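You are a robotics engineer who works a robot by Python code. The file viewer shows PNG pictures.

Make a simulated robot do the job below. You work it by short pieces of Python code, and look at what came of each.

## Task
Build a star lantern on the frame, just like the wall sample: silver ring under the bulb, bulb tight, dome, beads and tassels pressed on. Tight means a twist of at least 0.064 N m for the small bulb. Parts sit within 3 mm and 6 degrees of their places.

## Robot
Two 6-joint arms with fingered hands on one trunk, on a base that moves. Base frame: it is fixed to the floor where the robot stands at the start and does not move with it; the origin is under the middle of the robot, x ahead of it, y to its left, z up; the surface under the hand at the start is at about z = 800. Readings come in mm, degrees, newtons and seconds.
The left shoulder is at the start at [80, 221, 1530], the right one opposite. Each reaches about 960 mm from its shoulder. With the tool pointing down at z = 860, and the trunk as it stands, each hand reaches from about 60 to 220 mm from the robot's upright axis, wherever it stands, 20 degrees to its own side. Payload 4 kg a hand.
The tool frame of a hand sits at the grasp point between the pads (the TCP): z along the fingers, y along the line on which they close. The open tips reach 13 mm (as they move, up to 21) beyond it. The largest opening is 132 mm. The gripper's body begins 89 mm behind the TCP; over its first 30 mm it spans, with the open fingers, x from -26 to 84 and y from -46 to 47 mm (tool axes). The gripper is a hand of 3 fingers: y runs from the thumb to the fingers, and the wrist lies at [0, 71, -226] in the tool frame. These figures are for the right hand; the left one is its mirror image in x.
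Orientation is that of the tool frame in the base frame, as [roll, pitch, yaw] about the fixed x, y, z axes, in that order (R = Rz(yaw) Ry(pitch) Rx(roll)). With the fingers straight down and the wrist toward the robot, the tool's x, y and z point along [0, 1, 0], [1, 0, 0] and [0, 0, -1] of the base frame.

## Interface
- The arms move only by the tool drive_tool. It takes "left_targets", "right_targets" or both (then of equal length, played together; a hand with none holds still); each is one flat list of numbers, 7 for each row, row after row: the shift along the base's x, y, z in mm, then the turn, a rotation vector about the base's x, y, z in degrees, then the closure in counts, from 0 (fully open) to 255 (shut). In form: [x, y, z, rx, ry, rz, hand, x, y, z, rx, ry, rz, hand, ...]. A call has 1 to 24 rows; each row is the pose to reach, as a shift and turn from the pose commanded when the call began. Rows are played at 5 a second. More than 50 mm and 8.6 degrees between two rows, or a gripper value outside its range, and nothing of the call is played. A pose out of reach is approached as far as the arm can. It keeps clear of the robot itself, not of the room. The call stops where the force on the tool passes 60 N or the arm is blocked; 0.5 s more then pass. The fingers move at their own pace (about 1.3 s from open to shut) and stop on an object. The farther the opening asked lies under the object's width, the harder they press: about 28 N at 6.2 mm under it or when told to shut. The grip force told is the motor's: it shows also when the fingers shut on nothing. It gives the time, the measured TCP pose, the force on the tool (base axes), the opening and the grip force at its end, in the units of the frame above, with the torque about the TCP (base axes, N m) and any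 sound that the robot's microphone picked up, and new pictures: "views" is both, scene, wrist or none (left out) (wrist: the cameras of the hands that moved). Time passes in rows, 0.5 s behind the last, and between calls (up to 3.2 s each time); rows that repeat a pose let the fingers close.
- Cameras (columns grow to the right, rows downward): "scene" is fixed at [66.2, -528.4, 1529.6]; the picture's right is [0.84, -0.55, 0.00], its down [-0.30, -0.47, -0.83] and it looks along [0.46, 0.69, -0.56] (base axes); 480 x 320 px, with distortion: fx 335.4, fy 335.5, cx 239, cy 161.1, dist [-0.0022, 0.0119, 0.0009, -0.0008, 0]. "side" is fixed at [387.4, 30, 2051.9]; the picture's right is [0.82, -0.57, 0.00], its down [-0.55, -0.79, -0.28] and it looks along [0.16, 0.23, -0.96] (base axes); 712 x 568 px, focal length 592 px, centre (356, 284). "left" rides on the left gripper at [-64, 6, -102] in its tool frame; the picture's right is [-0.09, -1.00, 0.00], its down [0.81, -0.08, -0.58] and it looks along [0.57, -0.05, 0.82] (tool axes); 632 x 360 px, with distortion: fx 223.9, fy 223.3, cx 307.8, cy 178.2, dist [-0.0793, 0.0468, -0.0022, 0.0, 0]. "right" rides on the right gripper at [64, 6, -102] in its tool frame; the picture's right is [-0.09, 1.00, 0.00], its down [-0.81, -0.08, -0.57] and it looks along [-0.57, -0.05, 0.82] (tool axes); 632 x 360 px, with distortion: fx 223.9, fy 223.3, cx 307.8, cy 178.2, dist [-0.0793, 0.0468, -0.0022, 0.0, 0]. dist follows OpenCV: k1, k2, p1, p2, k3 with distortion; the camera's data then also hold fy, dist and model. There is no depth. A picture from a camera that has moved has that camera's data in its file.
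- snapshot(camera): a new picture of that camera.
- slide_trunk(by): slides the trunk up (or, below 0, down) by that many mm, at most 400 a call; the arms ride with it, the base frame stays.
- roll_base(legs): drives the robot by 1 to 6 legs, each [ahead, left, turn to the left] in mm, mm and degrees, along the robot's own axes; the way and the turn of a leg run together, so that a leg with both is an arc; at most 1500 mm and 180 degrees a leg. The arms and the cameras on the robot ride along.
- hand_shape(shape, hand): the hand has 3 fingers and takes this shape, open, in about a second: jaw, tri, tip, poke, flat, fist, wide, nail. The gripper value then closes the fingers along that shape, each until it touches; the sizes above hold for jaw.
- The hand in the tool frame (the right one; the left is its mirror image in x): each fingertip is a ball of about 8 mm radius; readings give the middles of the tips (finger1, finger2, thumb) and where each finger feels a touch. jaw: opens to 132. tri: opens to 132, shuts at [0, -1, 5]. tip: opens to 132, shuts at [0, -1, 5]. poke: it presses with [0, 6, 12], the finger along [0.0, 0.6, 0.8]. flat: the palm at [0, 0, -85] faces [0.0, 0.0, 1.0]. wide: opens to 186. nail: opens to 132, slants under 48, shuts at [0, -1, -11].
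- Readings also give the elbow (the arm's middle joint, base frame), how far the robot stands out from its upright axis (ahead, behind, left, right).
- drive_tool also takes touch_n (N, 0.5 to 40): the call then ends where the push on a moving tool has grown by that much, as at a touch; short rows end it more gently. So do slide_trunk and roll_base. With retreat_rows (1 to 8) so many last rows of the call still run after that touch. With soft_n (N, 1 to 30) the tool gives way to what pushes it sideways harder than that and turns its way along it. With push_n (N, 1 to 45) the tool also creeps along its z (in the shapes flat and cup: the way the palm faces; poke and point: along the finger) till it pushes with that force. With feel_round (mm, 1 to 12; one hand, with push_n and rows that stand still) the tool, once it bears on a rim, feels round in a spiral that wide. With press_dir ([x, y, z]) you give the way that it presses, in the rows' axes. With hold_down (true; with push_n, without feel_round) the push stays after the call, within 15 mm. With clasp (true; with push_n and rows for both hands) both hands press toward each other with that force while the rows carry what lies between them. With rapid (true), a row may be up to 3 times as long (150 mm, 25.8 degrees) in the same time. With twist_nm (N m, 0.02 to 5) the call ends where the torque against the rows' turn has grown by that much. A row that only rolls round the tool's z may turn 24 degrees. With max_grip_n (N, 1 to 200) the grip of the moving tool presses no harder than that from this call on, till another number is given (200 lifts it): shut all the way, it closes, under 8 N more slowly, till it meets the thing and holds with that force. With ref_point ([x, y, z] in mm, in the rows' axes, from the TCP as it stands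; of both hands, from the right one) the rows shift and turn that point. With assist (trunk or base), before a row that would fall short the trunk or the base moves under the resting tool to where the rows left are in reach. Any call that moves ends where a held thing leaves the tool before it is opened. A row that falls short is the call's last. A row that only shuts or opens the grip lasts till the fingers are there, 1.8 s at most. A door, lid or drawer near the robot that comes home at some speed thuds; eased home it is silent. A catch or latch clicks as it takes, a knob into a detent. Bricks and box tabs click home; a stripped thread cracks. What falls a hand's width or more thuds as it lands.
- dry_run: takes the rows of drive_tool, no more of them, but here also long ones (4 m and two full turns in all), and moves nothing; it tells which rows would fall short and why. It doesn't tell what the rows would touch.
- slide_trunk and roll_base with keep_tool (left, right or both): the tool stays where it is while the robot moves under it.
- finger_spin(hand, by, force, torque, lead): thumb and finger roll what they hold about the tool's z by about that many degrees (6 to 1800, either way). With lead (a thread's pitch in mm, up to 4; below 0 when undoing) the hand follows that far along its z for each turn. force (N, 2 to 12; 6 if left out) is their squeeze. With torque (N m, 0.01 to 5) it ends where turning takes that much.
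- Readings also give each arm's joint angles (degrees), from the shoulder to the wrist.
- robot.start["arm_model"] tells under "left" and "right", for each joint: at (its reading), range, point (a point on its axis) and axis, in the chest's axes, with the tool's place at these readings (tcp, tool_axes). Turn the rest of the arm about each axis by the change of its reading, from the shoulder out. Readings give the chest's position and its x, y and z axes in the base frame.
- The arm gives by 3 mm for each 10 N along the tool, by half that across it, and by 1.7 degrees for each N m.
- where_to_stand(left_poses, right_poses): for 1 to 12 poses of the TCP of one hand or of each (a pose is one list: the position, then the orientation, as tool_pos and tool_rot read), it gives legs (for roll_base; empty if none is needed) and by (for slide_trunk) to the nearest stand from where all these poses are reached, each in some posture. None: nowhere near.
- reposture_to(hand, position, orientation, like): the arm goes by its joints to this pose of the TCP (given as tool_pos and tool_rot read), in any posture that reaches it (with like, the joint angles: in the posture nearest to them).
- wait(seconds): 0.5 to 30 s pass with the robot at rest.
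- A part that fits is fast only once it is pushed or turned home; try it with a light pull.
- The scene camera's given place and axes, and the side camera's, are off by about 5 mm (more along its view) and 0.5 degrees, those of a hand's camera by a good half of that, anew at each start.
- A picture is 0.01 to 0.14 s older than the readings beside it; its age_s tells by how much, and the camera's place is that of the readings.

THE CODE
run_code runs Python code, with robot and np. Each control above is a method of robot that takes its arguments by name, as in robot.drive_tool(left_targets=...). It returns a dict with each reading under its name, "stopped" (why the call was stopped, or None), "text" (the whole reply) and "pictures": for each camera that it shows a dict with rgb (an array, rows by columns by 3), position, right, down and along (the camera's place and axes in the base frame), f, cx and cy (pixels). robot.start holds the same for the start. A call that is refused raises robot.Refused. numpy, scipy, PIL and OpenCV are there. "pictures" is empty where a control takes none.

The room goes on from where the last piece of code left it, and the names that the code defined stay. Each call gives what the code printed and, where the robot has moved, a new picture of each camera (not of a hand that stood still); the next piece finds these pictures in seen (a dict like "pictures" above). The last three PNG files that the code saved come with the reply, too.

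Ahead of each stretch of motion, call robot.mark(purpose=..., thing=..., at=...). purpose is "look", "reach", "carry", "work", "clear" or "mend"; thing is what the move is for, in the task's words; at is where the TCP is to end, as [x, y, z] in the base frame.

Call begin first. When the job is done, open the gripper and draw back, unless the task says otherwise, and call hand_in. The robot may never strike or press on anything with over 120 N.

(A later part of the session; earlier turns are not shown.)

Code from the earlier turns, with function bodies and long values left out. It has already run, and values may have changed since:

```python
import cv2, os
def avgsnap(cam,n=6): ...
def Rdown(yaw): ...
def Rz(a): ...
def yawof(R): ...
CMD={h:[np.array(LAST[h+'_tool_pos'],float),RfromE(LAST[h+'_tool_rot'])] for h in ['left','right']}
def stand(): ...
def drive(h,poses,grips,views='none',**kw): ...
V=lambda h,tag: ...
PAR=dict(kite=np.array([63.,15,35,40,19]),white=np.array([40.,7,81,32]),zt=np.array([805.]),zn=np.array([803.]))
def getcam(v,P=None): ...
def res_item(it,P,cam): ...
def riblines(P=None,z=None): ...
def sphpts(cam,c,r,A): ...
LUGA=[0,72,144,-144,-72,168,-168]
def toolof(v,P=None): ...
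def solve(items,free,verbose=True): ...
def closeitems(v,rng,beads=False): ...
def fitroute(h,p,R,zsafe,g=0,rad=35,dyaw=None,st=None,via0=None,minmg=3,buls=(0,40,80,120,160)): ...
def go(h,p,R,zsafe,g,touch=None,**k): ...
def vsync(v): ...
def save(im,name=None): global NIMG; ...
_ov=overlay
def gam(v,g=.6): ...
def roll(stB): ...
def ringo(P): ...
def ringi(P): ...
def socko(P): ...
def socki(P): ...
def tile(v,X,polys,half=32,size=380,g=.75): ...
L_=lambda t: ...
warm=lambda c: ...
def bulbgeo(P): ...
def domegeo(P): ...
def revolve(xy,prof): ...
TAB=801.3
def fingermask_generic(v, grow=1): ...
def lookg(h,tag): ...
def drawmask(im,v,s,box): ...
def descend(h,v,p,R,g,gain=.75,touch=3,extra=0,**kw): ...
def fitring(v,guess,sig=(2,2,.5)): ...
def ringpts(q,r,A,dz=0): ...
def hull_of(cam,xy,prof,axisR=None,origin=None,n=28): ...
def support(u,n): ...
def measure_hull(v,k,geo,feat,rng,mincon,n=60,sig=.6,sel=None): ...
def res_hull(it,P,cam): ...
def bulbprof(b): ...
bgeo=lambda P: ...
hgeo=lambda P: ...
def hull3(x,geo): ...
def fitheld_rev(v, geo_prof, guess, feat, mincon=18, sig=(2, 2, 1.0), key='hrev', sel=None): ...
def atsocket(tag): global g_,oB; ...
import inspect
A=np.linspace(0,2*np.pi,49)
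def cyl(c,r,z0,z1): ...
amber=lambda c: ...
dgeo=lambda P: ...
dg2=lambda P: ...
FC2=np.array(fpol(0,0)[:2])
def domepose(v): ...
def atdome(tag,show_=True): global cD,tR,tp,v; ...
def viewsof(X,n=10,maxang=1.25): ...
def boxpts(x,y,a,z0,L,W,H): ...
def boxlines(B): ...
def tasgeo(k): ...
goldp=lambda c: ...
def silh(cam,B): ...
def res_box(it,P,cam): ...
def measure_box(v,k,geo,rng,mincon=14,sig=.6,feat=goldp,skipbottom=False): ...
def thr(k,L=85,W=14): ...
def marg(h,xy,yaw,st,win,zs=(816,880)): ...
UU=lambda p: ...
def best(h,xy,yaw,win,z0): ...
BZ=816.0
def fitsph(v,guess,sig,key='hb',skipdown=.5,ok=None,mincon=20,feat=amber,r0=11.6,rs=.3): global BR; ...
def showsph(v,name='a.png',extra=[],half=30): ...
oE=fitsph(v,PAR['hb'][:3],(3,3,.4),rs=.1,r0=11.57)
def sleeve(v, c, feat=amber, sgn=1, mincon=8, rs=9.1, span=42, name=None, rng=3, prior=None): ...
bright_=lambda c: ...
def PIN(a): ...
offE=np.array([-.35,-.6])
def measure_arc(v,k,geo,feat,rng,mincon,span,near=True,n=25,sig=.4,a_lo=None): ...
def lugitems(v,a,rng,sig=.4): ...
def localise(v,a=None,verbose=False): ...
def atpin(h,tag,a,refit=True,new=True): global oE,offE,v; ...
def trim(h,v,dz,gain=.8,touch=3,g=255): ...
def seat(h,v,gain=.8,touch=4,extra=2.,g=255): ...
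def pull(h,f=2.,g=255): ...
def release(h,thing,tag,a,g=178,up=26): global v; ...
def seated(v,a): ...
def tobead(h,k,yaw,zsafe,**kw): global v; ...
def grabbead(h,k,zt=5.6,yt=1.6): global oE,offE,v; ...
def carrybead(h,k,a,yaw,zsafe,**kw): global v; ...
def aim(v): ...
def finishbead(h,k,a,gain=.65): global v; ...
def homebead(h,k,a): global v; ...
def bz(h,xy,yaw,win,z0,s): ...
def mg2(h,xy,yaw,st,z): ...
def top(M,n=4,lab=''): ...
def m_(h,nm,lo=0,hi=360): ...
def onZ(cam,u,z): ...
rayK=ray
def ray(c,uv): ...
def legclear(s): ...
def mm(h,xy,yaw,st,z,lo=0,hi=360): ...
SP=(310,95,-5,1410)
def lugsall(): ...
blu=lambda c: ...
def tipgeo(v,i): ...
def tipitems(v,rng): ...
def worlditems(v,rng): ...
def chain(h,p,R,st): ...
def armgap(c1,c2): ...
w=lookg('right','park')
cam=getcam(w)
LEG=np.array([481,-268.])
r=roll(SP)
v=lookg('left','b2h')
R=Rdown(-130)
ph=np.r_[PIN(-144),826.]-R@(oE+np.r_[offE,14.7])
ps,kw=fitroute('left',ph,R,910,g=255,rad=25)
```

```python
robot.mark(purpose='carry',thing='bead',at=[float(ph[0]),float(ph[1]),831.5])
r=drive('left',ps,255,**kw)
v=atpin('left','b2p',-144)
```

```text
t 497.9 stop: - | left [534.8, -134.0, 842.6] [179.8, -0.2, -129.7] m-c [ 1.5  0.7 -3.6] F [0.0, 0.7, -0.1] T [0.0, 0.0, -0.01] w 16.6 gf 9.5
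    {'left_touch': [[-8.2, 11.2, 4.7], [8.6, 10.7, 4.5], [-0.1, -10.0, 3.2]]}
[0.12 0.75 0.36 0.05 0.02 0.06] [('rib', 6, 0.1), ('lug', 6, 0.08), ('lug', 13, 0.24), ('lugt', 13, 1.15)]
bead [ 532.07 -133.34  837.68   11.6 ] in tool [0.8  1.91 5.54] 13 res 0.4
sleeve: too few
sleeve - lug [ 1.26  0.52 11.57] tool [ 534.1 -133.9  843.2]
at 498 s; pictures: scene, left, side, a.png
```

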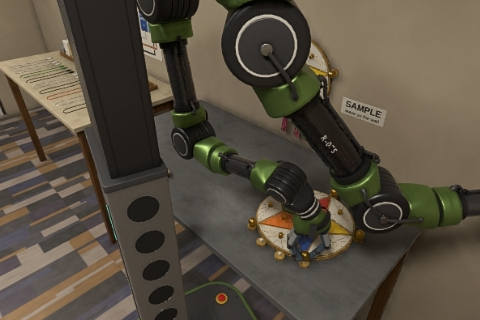

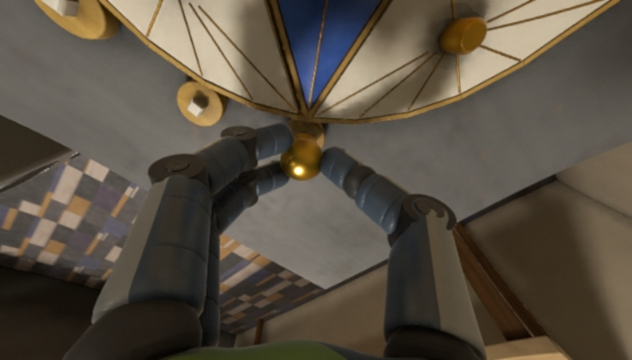

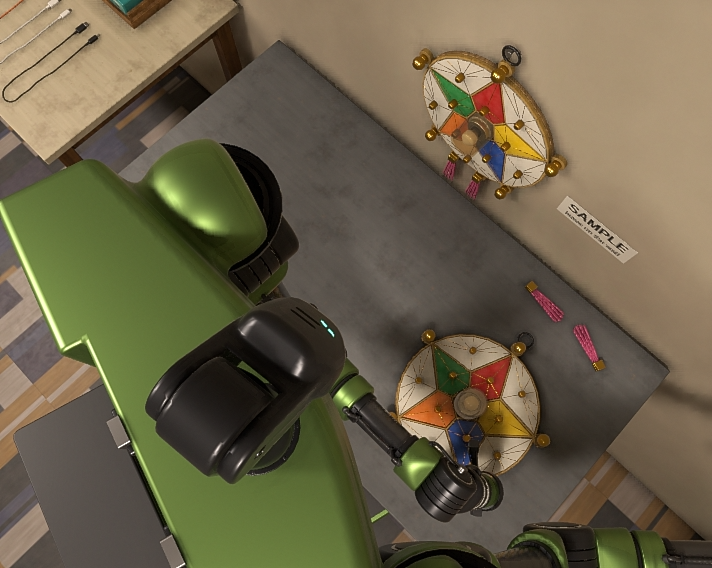

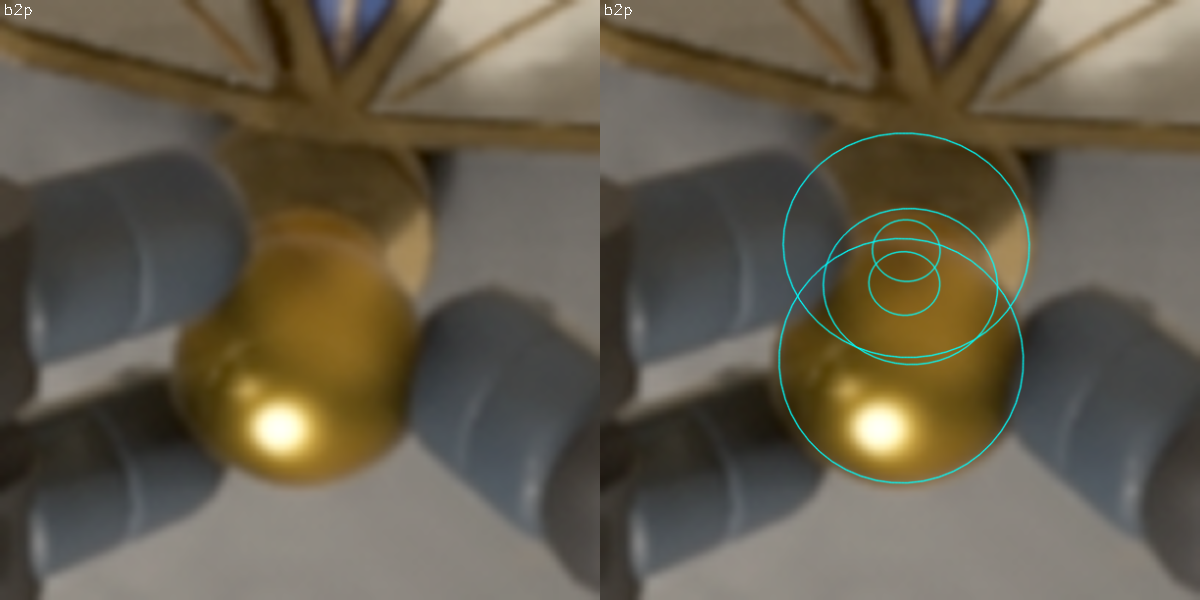

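```python
def localise(v,a=None,verbose=False):
    cam=getcam(v); near=[b for b in LUGA if np.linalg.norm(np.r_[PIN(b),811]-cam.p)<200]
    for rng in (5,3,2,2):
        it=closeitems(v,rng); it=[i for i in it if i['k']!='disc']
        if a is not None and rng<4:
            for b in near: it+=lugitems(v,b,rng,.4 if b==a else .7)
        solve(it,['e_'+v['h']+v['tag']],False)
    if verbose: print(np.round(PAR['e_'+v['h']+v['tag']],2),[(i['k'],len(i['uv']),round(float(np.std(res_item(i,PAR,getcam(v)))),2)) for i in it])
    return it
print(LUGA)
v=atpin('left','b2p',-144,new=False,refit=False)
o2,pts=sleeve(v,PAR['hb'][:3],amber,1,6,prior=offE,rng=2)
def sqpin(a,s=7.,z=819.5,rot=0): return boxpts(*PIN(a),PAR['frame'][2]+rot,811.4,s,s,z-811.4)
save(_ov(gam(v,.6),None,lugsall()+boxlines(sqpin(168))+boxlines(sqpin(-168))+list(riblines(PAR) if inspect.signature(riblines).parameters else riblines()),6,(30,0,350,160)),'b.png')
```

```text
[0, 72, 144, -144, -72, 168, -168]
[0.06 0.7  0.23 0.03 0.02 0.06] [('rib', 6, 0.08), ('lug', 6, 0.11), ('lug', 13, 0.24), ('lugt', 12, 1.18), ('lugt', 20, 0.33), ('lugb', 8, 0.82), ('lugt', 33, 0.49), ('lugb', 11, 0.51)]
sleeve - lug [ 1.2   0.43 11.46] tool [ 534.  -134.   843.1]
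sleeve off [ 0.1  -0.19] 17 res 0.1
at 498 s; pictures: a.png, b.png
```

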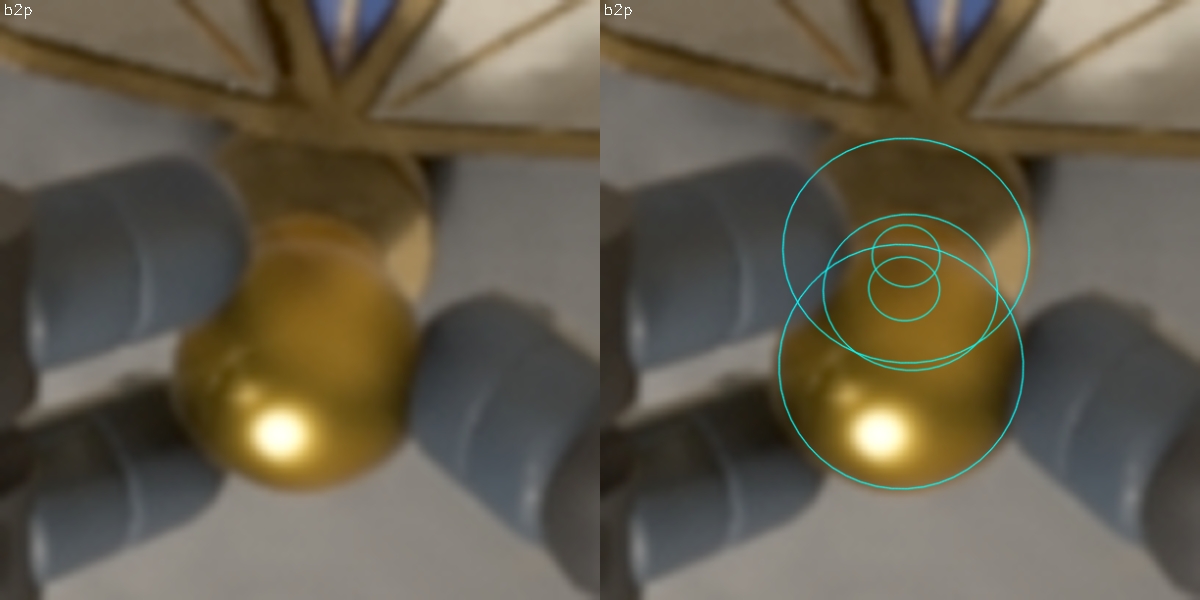

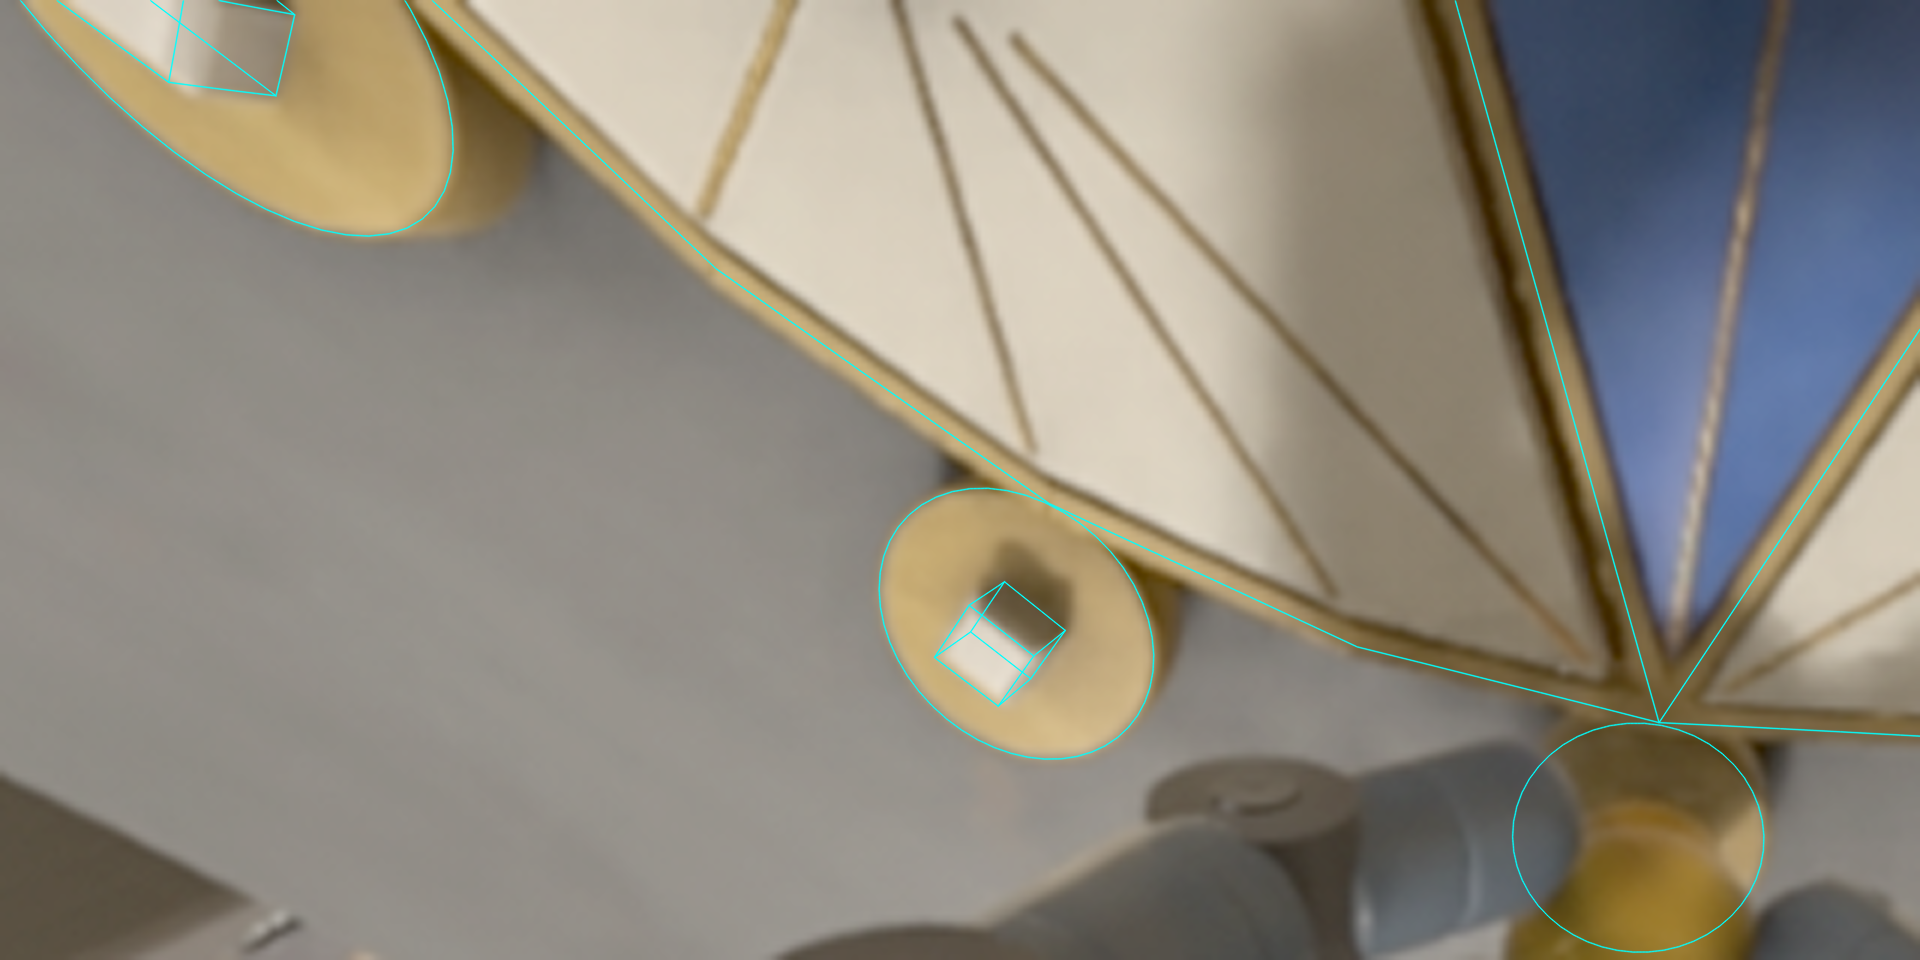

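```python
offE=np.array([0,-.3]); v=atpin('left','b2p',-144,new=False,refit=False)
aim(v); robot.mark(purpose='work',thing='bead',at=[float(CMD['left'][0][0]),float(CMD['left'][0][1]),831.5])
r=seat('left',v,gain=.8); v=aim(atpin('left','b2t',-144))
if v['err'][2]<4.5: homebead('left','b2',-144)
```

```text
[0.06 0.7  0.23 0.03 0.02 0.06] [('rib', 6, 0.08), ('lug', 6, 0.11), ('lug', 13, 0.24), ('lugt', 12, 1.18), ('lugt', 20, 0.33), ('lugb', 8, 0.82), ('lugt', 33, 0.49), ('lugb', 11, 0.51)]
sleeve - lug [ 0.92  0.41 11.47] tool [ 534.  -134.   843.1]
aim err [ 1.27  0.84 11.47]
t 500.3 stop: stopped in row 10 (left hand): the force on the tool changed by as muc | left [531.6, -132.6, 837.6] [179.7, -0.2, -129.7] m-c [0. 0. 0.] F [0.2, -0.7, 0.0] T [-0.02, 0.0, -0.01] w 16.1 gf 12.8
    {'left_touch': [[-7.8, 11.0, 4.7], [7.9, 10.8, 5.2], [-0.9, -10.4, 3.4]]}
[ 0.65  0.24  0.25  0.   -0.01  0.02] [('lug', 6, 0.11), ('lug', 11, 0.28), ('lugt', 10, 1.11), ('lugt', 20, 0.28), ('lugb', 8, 0.74), ('lugt', 27, 0.39), ('lugb', 10, 0.44)]
bead [ 530.53 -132.15  834.06   11.6 ] in tool [0.81 1.81 5.54] 14 res 0.4
sleeve: too few
sleeve - lug [-0.56  1.7   7.96] tool [ 532.5 -132.7  839.6]
aim err [-0.21  2.12  7.96]
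at 500 s; pictures: scene, left, side, a.png
```

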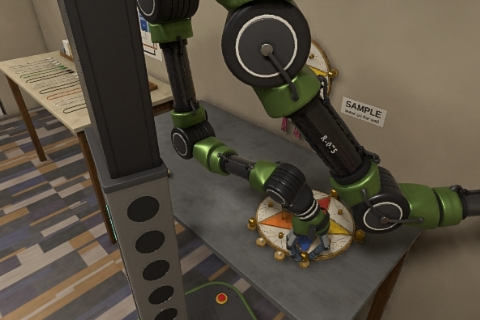

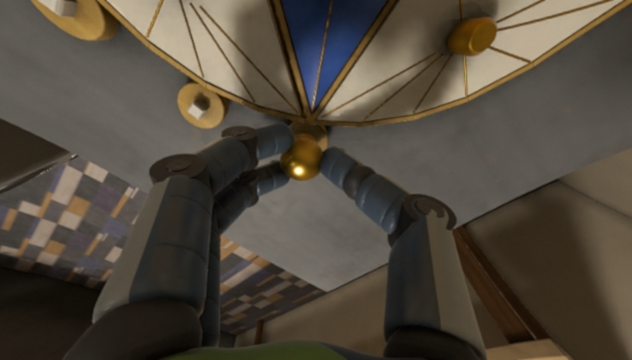

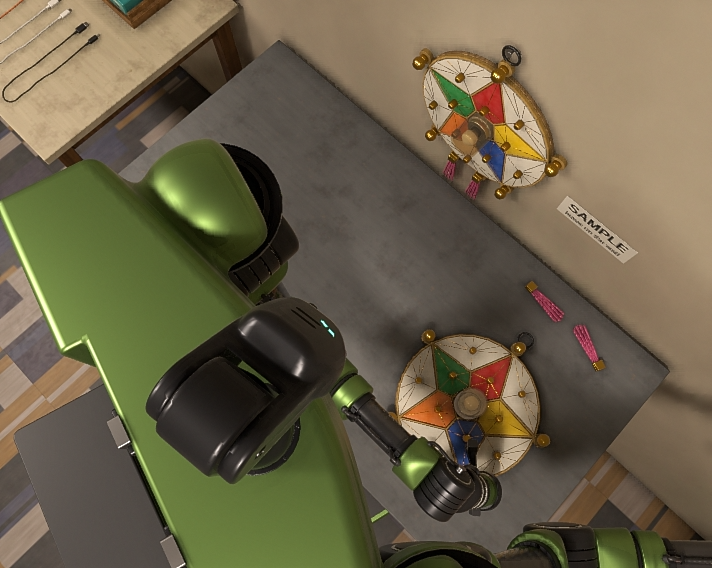

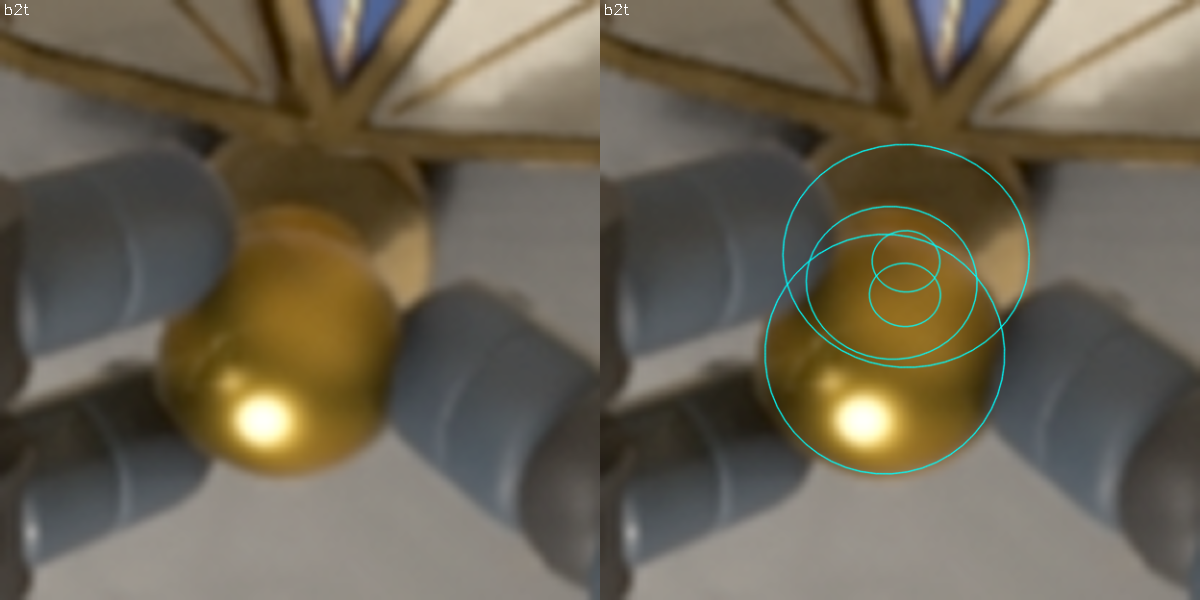

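```python
p,R=CMD['left']; d=np.array([.2,-1.9,0])
r=drive('left',[(p+d*s_,R) for s_ in (.3,.55,.75,.9,1,1,1,1)],255,push_n=2.5)
v=aim(atpin('left','b2t2',-144))
```

```text
t 502.2 stop: - | left [532.3, -135.3, 836.4] [179.8, -0.2, -129.7] m-c [0. 0. 0.] F [0.78, -0.6, 0.18] T [0.02, -0.03, 0.01] w 16.2 gf 12.6
    {'left_touch': [[-7.5, 10.0, 5.1], [7.7, 11.0, 5.4], [0.5, -9.8, 4.4]]}
[ 0.74  0.68  0.51  0.02 -0.01 -0.01] [('lug', 6, 0.1), ('lug', 12, 0.2), ('lugt', 19, 0.33), ('lugb', 7, 0.81), ('lugt', 28, 0.34), ('lugb', 9, 0.55)]
bead [ 530.82 -134.15  831.44   11.6 ] in tool [0.85 1.75 5.52] 12 res 0.27
sleeve: too few
sleeve - lug [-0.28 -0.3   5.33] tool [ 532.7 -134.6  836.9]
aim err [0.07 0.12 5.33]
at 502 s; pictures: scene, side, a.png
```

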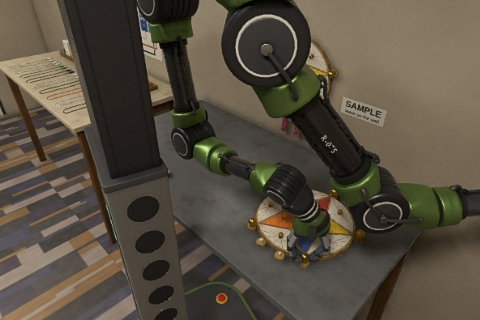

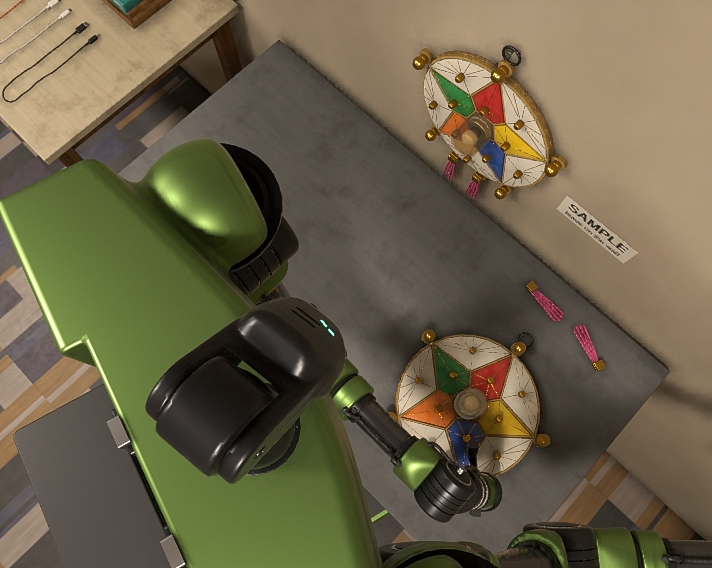

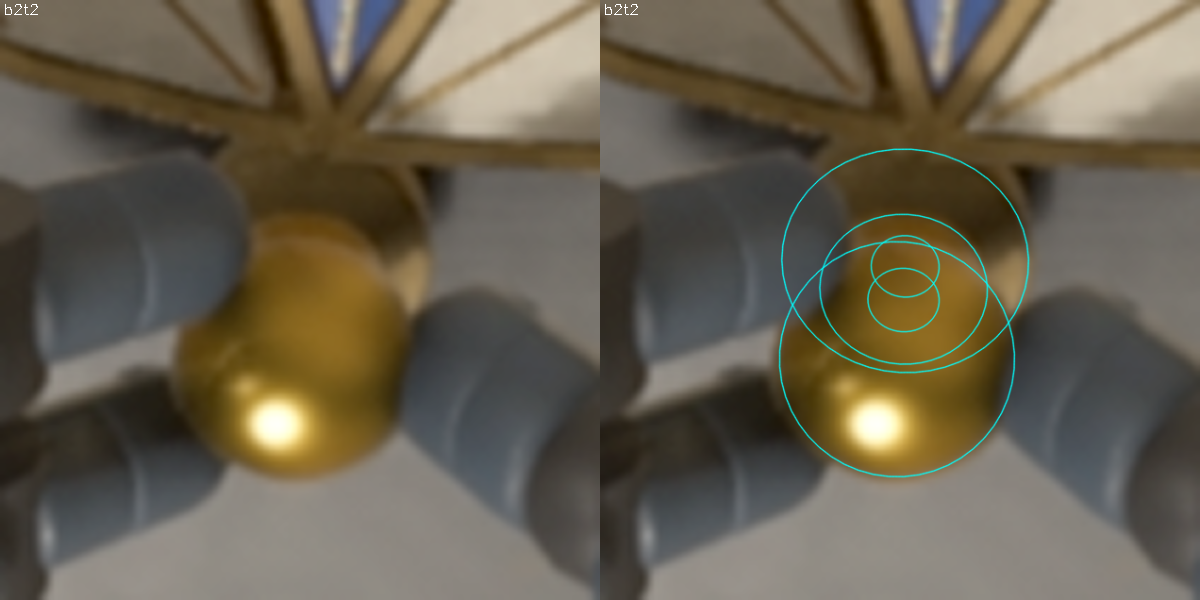

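```python
p,R=CMD['left']; r=drive('left',[(p,R)]*9,255,push_n=10); v=atpin('left','b2u',-144)
if r.get('heard'): pull('left'); v=atpin('left','b2v',-144)
```

```text
t 504.2 stop: - | left [534.4, -134.9, 830.3] [180.0, -0.2, -129.7] m-c [0. 0. 0.] F [1.84, 1.15, 7.83] T [0.01, 0.01, -0.03] w 16.3 gf 12.7
    {'left_touch': [[-8.2, 9.5, 3.5], [8.5, 9.9, 3.6], [0.5, -10.3, 5.0]], 'heard': 'snap'}
[-0.74  0.2   0.07  0.    0.04  0.03] [('lug', 5, 0.15), ('lug', 10, 0.19), ('lugt', 18, 0.36), ('lugt', 24, 0.3), ('lugb', 10, 0.62)]
bead [ 531.32 -135.    825.65   11.61] in tool [1.44 1.53 5.38] 12 res 0.23
sleeve: too few
sleeve - lug [ 0.22 -1.15 -0.45] tool [ 533.4 -134.8  831. ]
t 505.9 stop: - | left [532.3, -134.1, 833.5] [179.9, -0.3, -129.8] m-c [-2.1  0.8 -4. ] F [1.17, 0.56, -3.81] T [0.02, 0.0, -0.03] w 15.7 gf 13.3
    {'left_touch': [[-7.4, 10.6, 4.8], [8.1, 11.2, 4.4], [0.6, -9.9, 3.9]]}
pull: force [1.17, 0.56, -3.81] rose 3.2
[ 1.37 -0.73 -0.89 -0.   -0.06  0.16] [('lug', 5, 0.17), ('lug', 10, 0.07), ('lugt', 18, 0.54), ('lugb', 5, 0.78), ('lugt', 26, 0.34), ('lugb', 10, 0.59)]
bead [ 531.25 -134.46  827.14   11.59] in tool [0.79 1.96 5.51] 14 res 0.49
sleeve: too few
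sleeve - lug [ 0.15 -0.61  1.04] tool [ 533.3 -135.1  832.6]
at 506 s; pictures: scene, left, side, a.png
```

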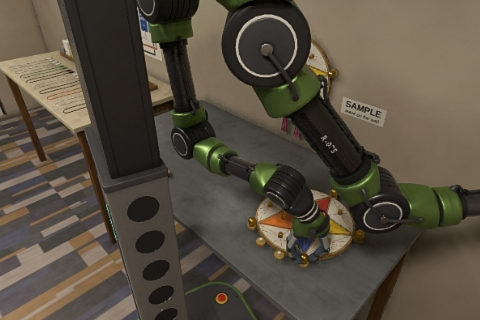

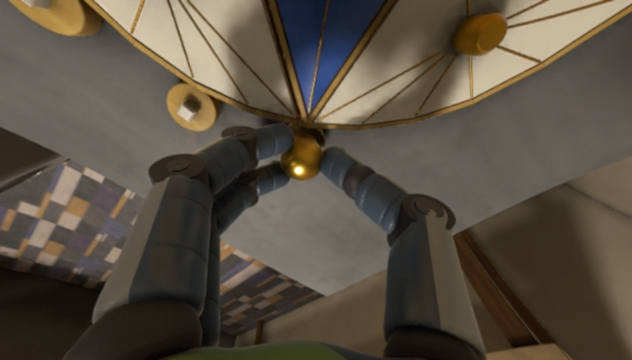

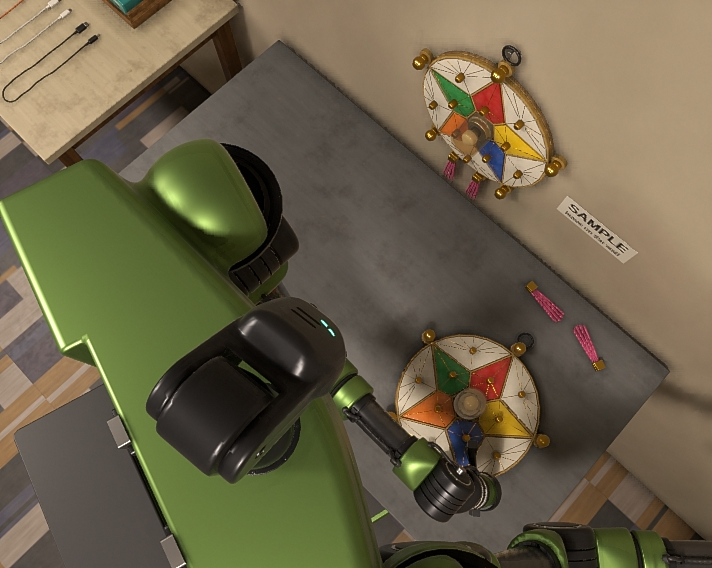

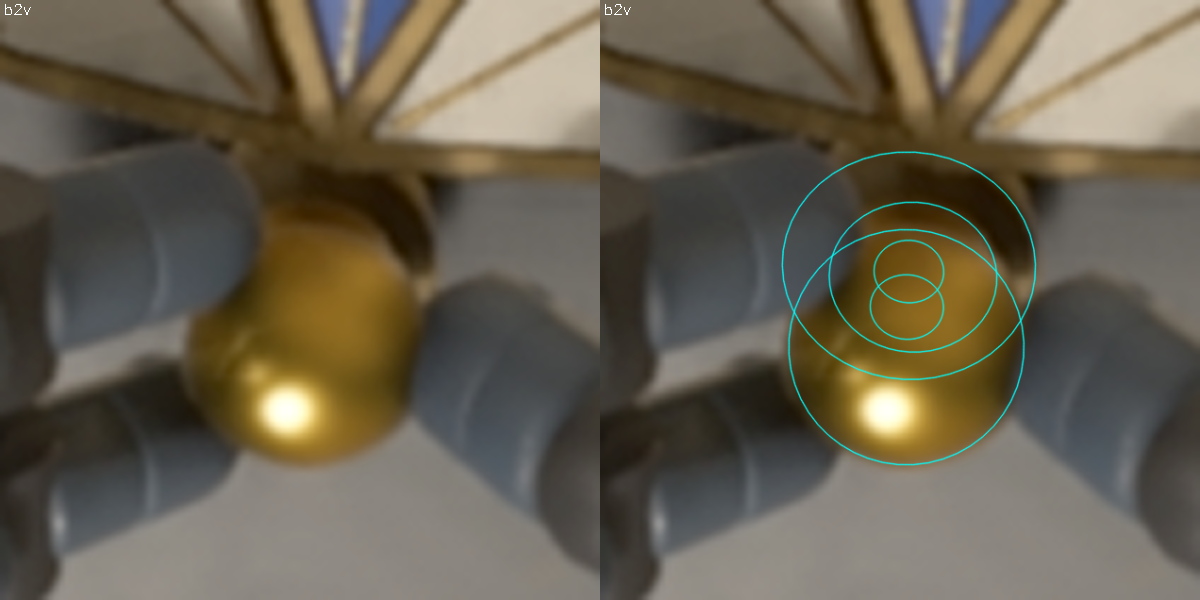

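```python
sd=avgsnap('side',4); sd['h']='side'; sd['tag']='w'; sc=avgsnap('scene',4); sc['h']='scene'; sc['tag']='w'
save(np.hstack([cv2.resize(sd['rgb'][185:275,545:650],None,fx=8,fy=8,interpolation=cv2.INTER_CUBIC),cv2.resize(sc['rgb'][85:145,330:400],None,fx=12,fy=12,interpolation=cv2.INTER_CUBIC)]),'a.png')
w=V('right','park'); save(cv2.resize(gam(w,.7)['rgb'],None,fx=3,fy=3,interpolation=cv2.INTER_CUBIC),'b.png')
w=V('left','b3h'); save(cv2.resize(gam(w,.7)['rgb'],None,fx=3,fy=3,interpolation=cv2.INTER_CUBIC),'c.png')
print(PAR['cam_side'],PAR['cam_scene'])
```

```text
[ 3.67350543 -0.39260533 -1.99045527 -0.09457574 -0.08213001  0.00435499] [ 0.64389954 -0.2720573  -0.68964602  0.34310874 -0.12616324  0.03003512]
at 506 s; pictures: a.png, b.png, c.png
```

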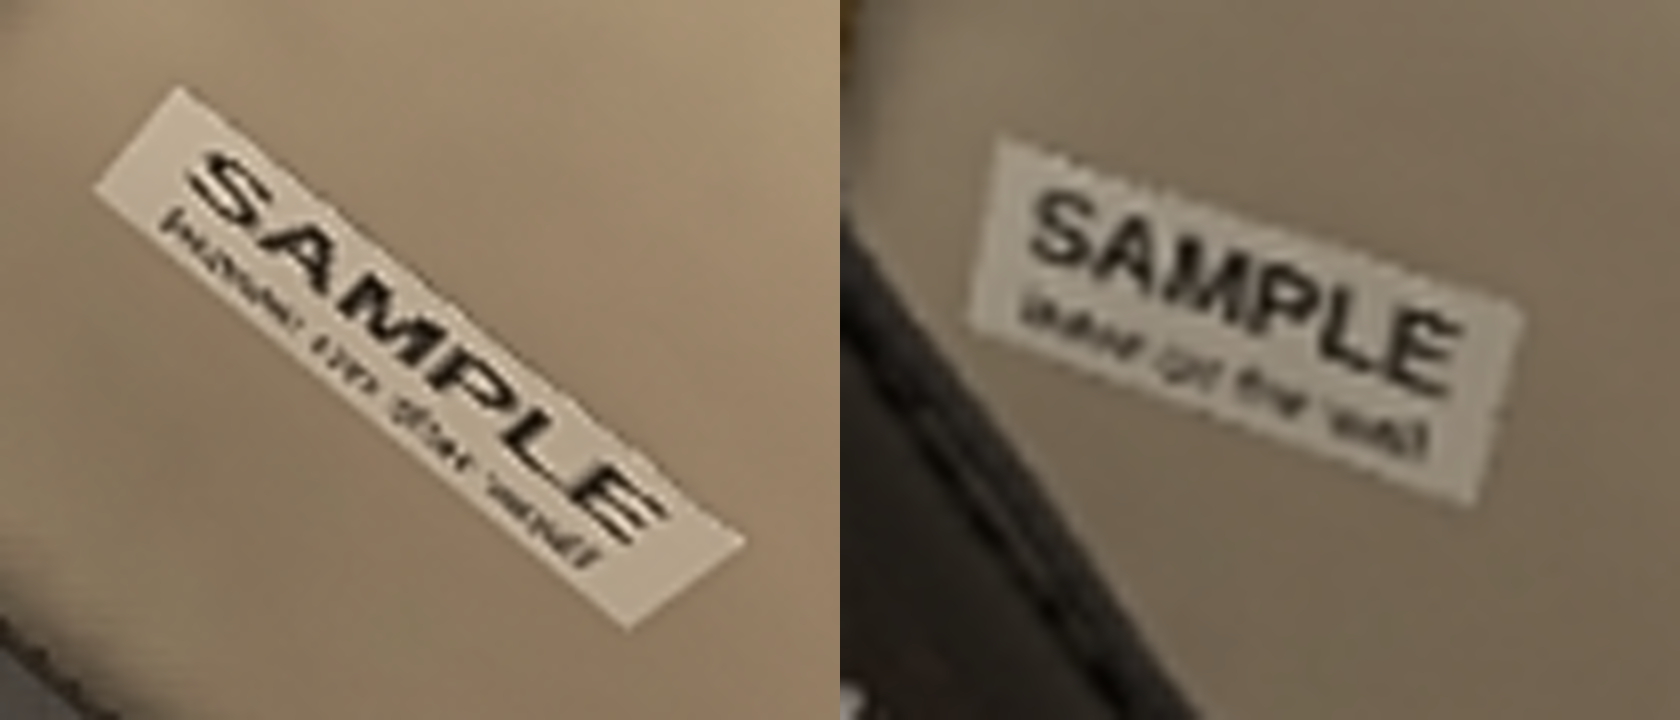

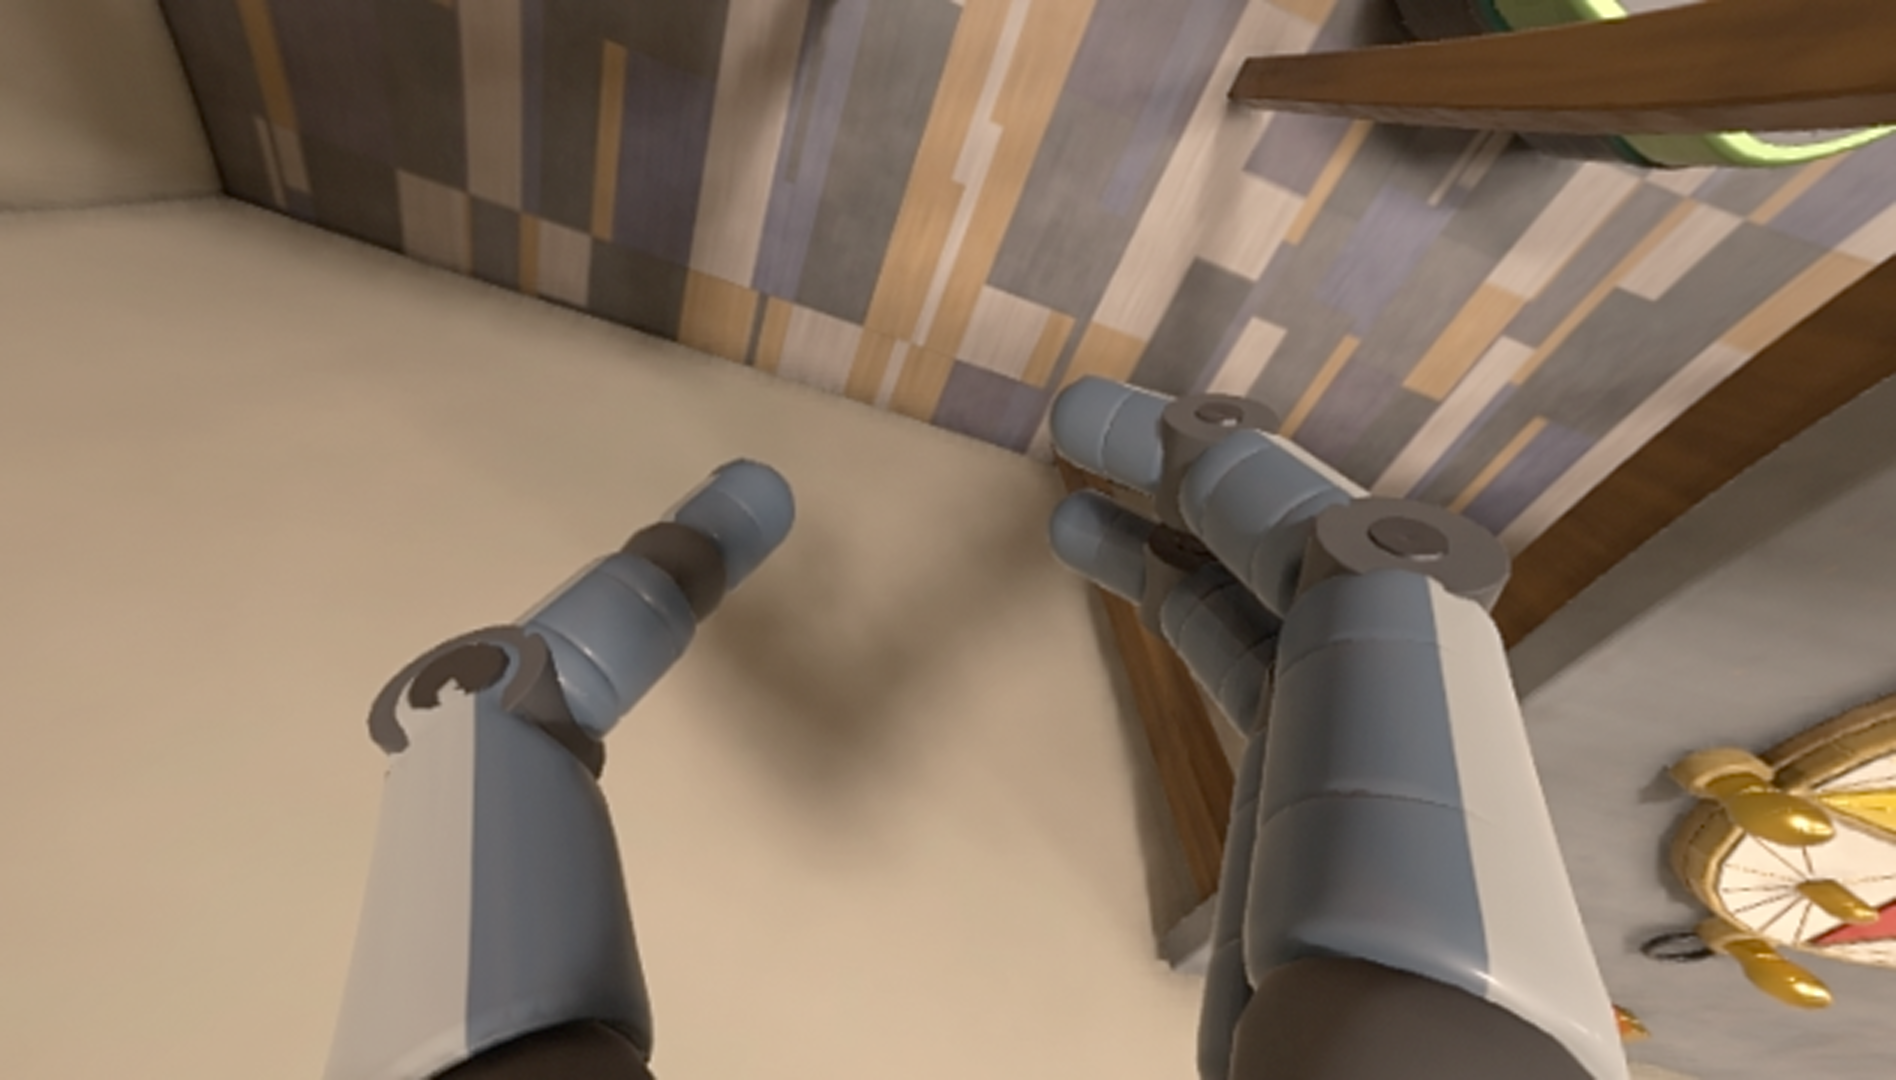

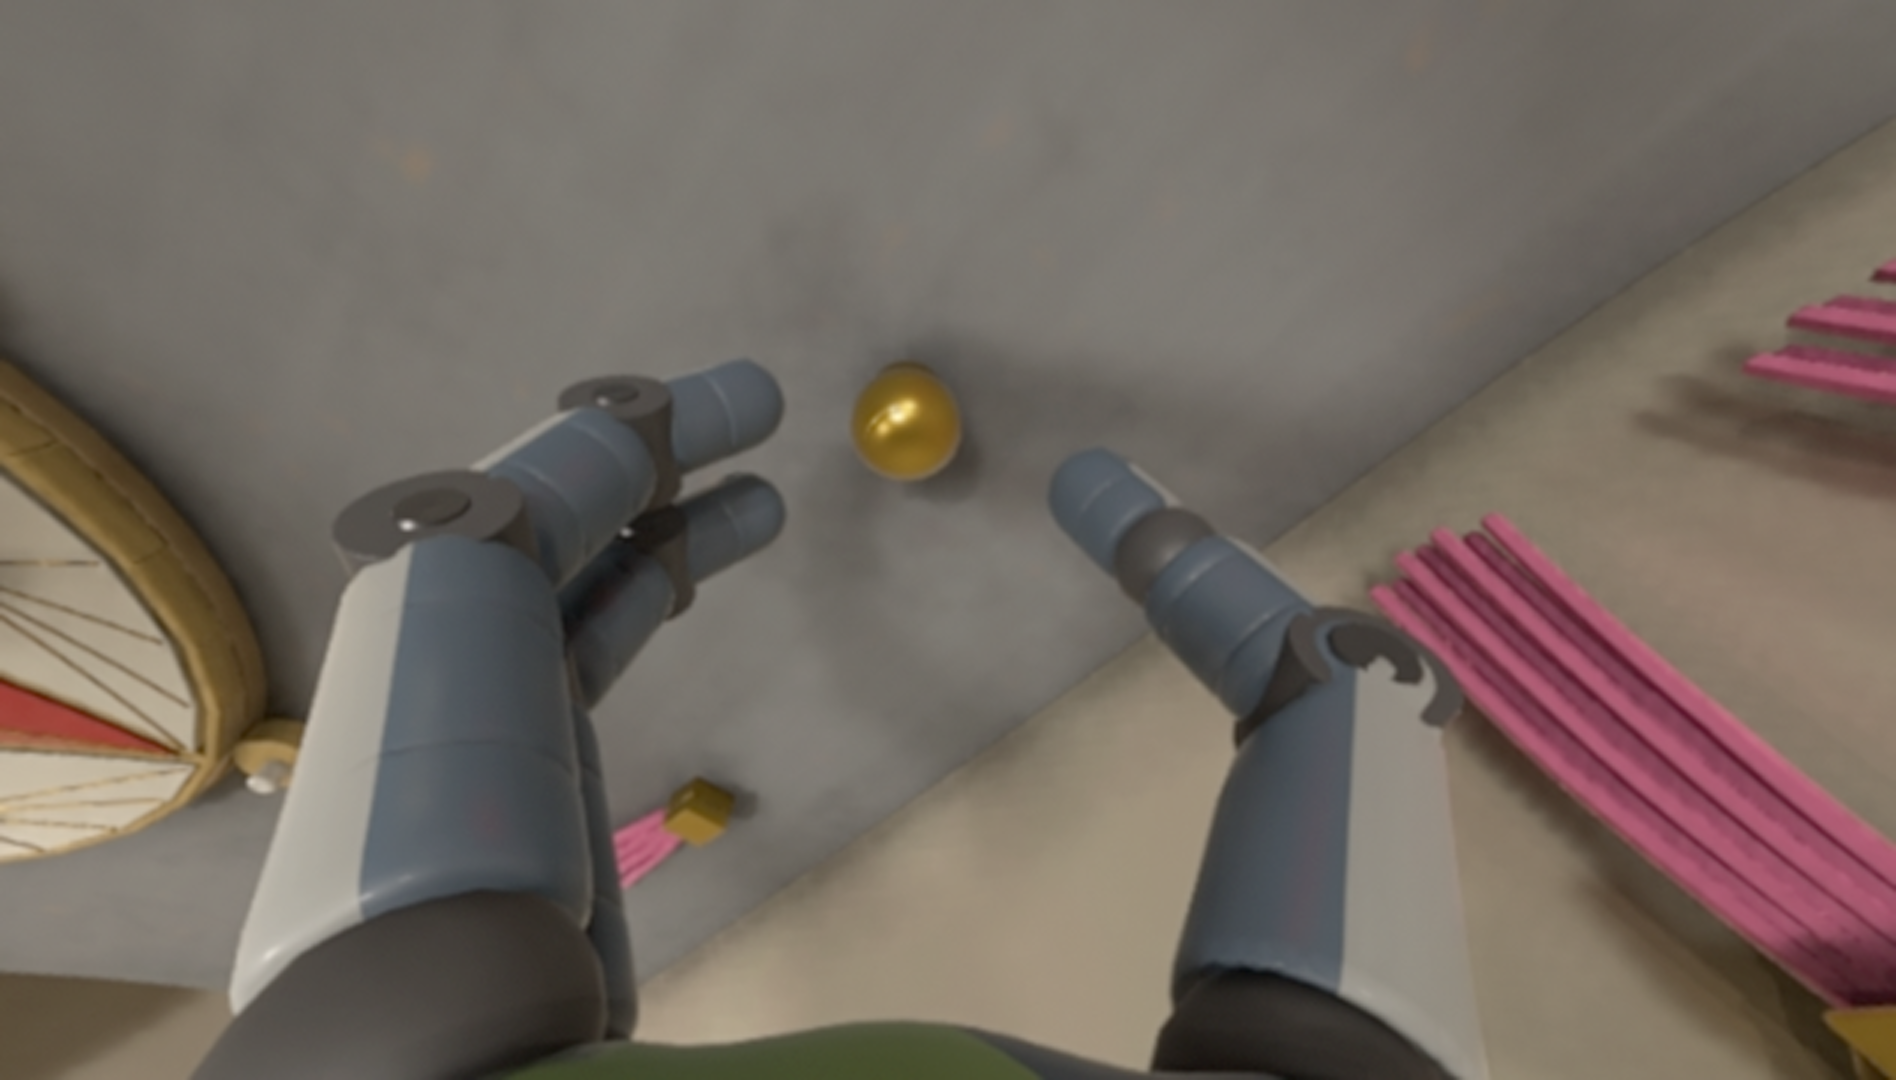

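```python
U11=lambda p:(np.array(p)@Rz(11.08))
def triK(obs):
    A_=np.zeros((3,3));b=np.zeros(3)
    for c,u in obs: d=rayK(c,u); M=np.eye(3)-np.outer(d,d); A_+=M; b+=M@c.p
    X=np.linalg.solve(A_,b); return X,[np.round(c.proj(X)[0]-u,1) for c,u in obs]
cs_,cc_=getcam(sd),getcam(sc)
for a,b in (((178,85),(998,132)),((92,188),(966,325)),((748,541),(1526,309)),((629,632),(1474,510))):
    ua=np.array([545+(a[0]+.5)/8-.5,185+(a[1]+.5)/8-.5]); ub=np.array([330+(b[0]-840+.5)/12-.5,85+(b[1]+.5)/12-.5]); X,e=triK([(cs_,ua),(cc_,ub)]); print('label',np.round(U11(X),1),e)
w=V('left','b3h'); cam=getcam(w)
for u in ((700,945),(1100,668),(1400,452),(1880,122)): print('edge',np.round(U11(onZ(cam,(np.array(u)+.5)/3-.5,TAB)),1))
w=V('right','park'); cam=getcam(w); tp,tR=toolof(w)
for u in ((400,253),(680,343),(1020,452)): print('floor line',np.round(U11(onZ(cam,(np.array(u)+.5)/3-.5,0)),1))
print(w['tips'])
def ontoolx(w,u,x):
    cam=getcam(w); tp,tR=toolof(w); d=tR.T@rayK(cam,(np.array(u)+.5)/3-.5); o=tR.T@(cam.p-tp); return o+d*(x-o[0])/d[0]
for x in (8,10,12): print(x,'disc centre',np.round(ontoolx(w,(460,680),x),1),'outer',np.round(ontoolx(w,(366,722),x),1),'inner',np.round(ontoolx(w,(552,665),x),1))
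for x in (0,4): print(x,'link outer',np.round(ontoolx(w,(380,790),x),1),np.round(ontoolx(w,(325,1070),x),1))
print('t1',U11(np.r_[PAR['t1'][:2],0]),'t2',U11(np.r_[PAR['t2'][:2],0]))
```

```text
label [ 988.8   -3.1 1063.4] [array([-0.3, -0. ]), array([0. , 0.1])]
label [ 991.3   -2.6 1000.7] [array([-0., -0.]), array([-0.1,  0.1])]
label [ 991.1 -162.6 1061.1] [array([-0.4, -0. ]), array([0.1, 0.1])]
label [ 990.2 -163.4 1000.8] [array([-0.2, -0. ]), array([-0. ,  0.1])]
edge [ 974.5 -178.6  801.3]
edge [979.1  72.8 801.3]
edge [978.6 172.8 801.3]
edge [981.4 266.6 801.3]
floor line [  992.5 -1367.3     0. ]
floor line [ 992.  -978.8    0. ]
floor line [ 990.8 -415.6    0. ]
[[12.2, 31.0, 5.3], [-12.5, 30.6, 4.9], [0.1, -32.3, 4.6]]
8 disc centre [  8.  -54.8 -43.4] outer [  8.  -62.6 -49.1] inner [  8.  -44.1 -41.9]
10 disc centre [ 10.  -52.6 -45.5] outer [ 10.  -60.2 -51. ] inner [ 10.  -42.3 -44. ]
12 disc centre [ 12.  -50.4 -47.5] outer [ 12.  -57.7 -52.8] inner [ 12.  -40.4 -46.1]
0 link outer [ -0.  -63.3 -52.5] [  0.  -49.3 -79.7]
4 link outer [  4.  -58.9 -55.5] [  4.  -45.8 -80.9]
t1 [915.96391496 -71.15671501   0.        ] t2 [ 881.35029293 -284.29267547    0.        ]
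at 506 s; pictures: none, as the robot has not moved
```

```python
v=release('left','bead','b2r',-144); seated(v,-144)
R=Rdown(-102.5); robot.mark(purpose='reach',thing='tassel',at=[float(PAR['t2'][0]),float(PAR['t2'][1]),816.5])
r=go('left',np.r_[PAR['t2'][:2],848]-R@[0,1,0],R,885,178,rad=20)
v=lookg('left','t2h')
save(_ov(gam(v,.75),None,boxlines(tasgeo('t2')(PAR))+thr('t2'),5,(160,0,460,220)),'a.png')
```

```text
t 507.3 stop: - | left [532.8, -135.2, 858.6] [180.0, -0.3, -129.8] m-c [-1.6 -0.3 -3.7] F [-0.7, 0.9, 0.3] T [-0.04, 0.0, -0.02] w 43.1 gf 0.1
bead [ 531.38 -134.1   826.57   11.6 ] in tool [ 0.92  2.51 32.79] 29 res 0.37
bead - place [ 0.05 -0.06  0.47]
route rows 13 margin 24.3 rapid False bulge 0
t 510.4 stop: - | left [917.4, -108.8, 843.0] [-179.8, -0.1, -102.7] m-c [-3.1  1.  -5. ] F [-0.4, -0.8, -0.3] T [-0.01, 0.03, -0.02] w 40.3 gf 0.0
at 510 s; pictures: scene, left, side, b.png, a.png
```

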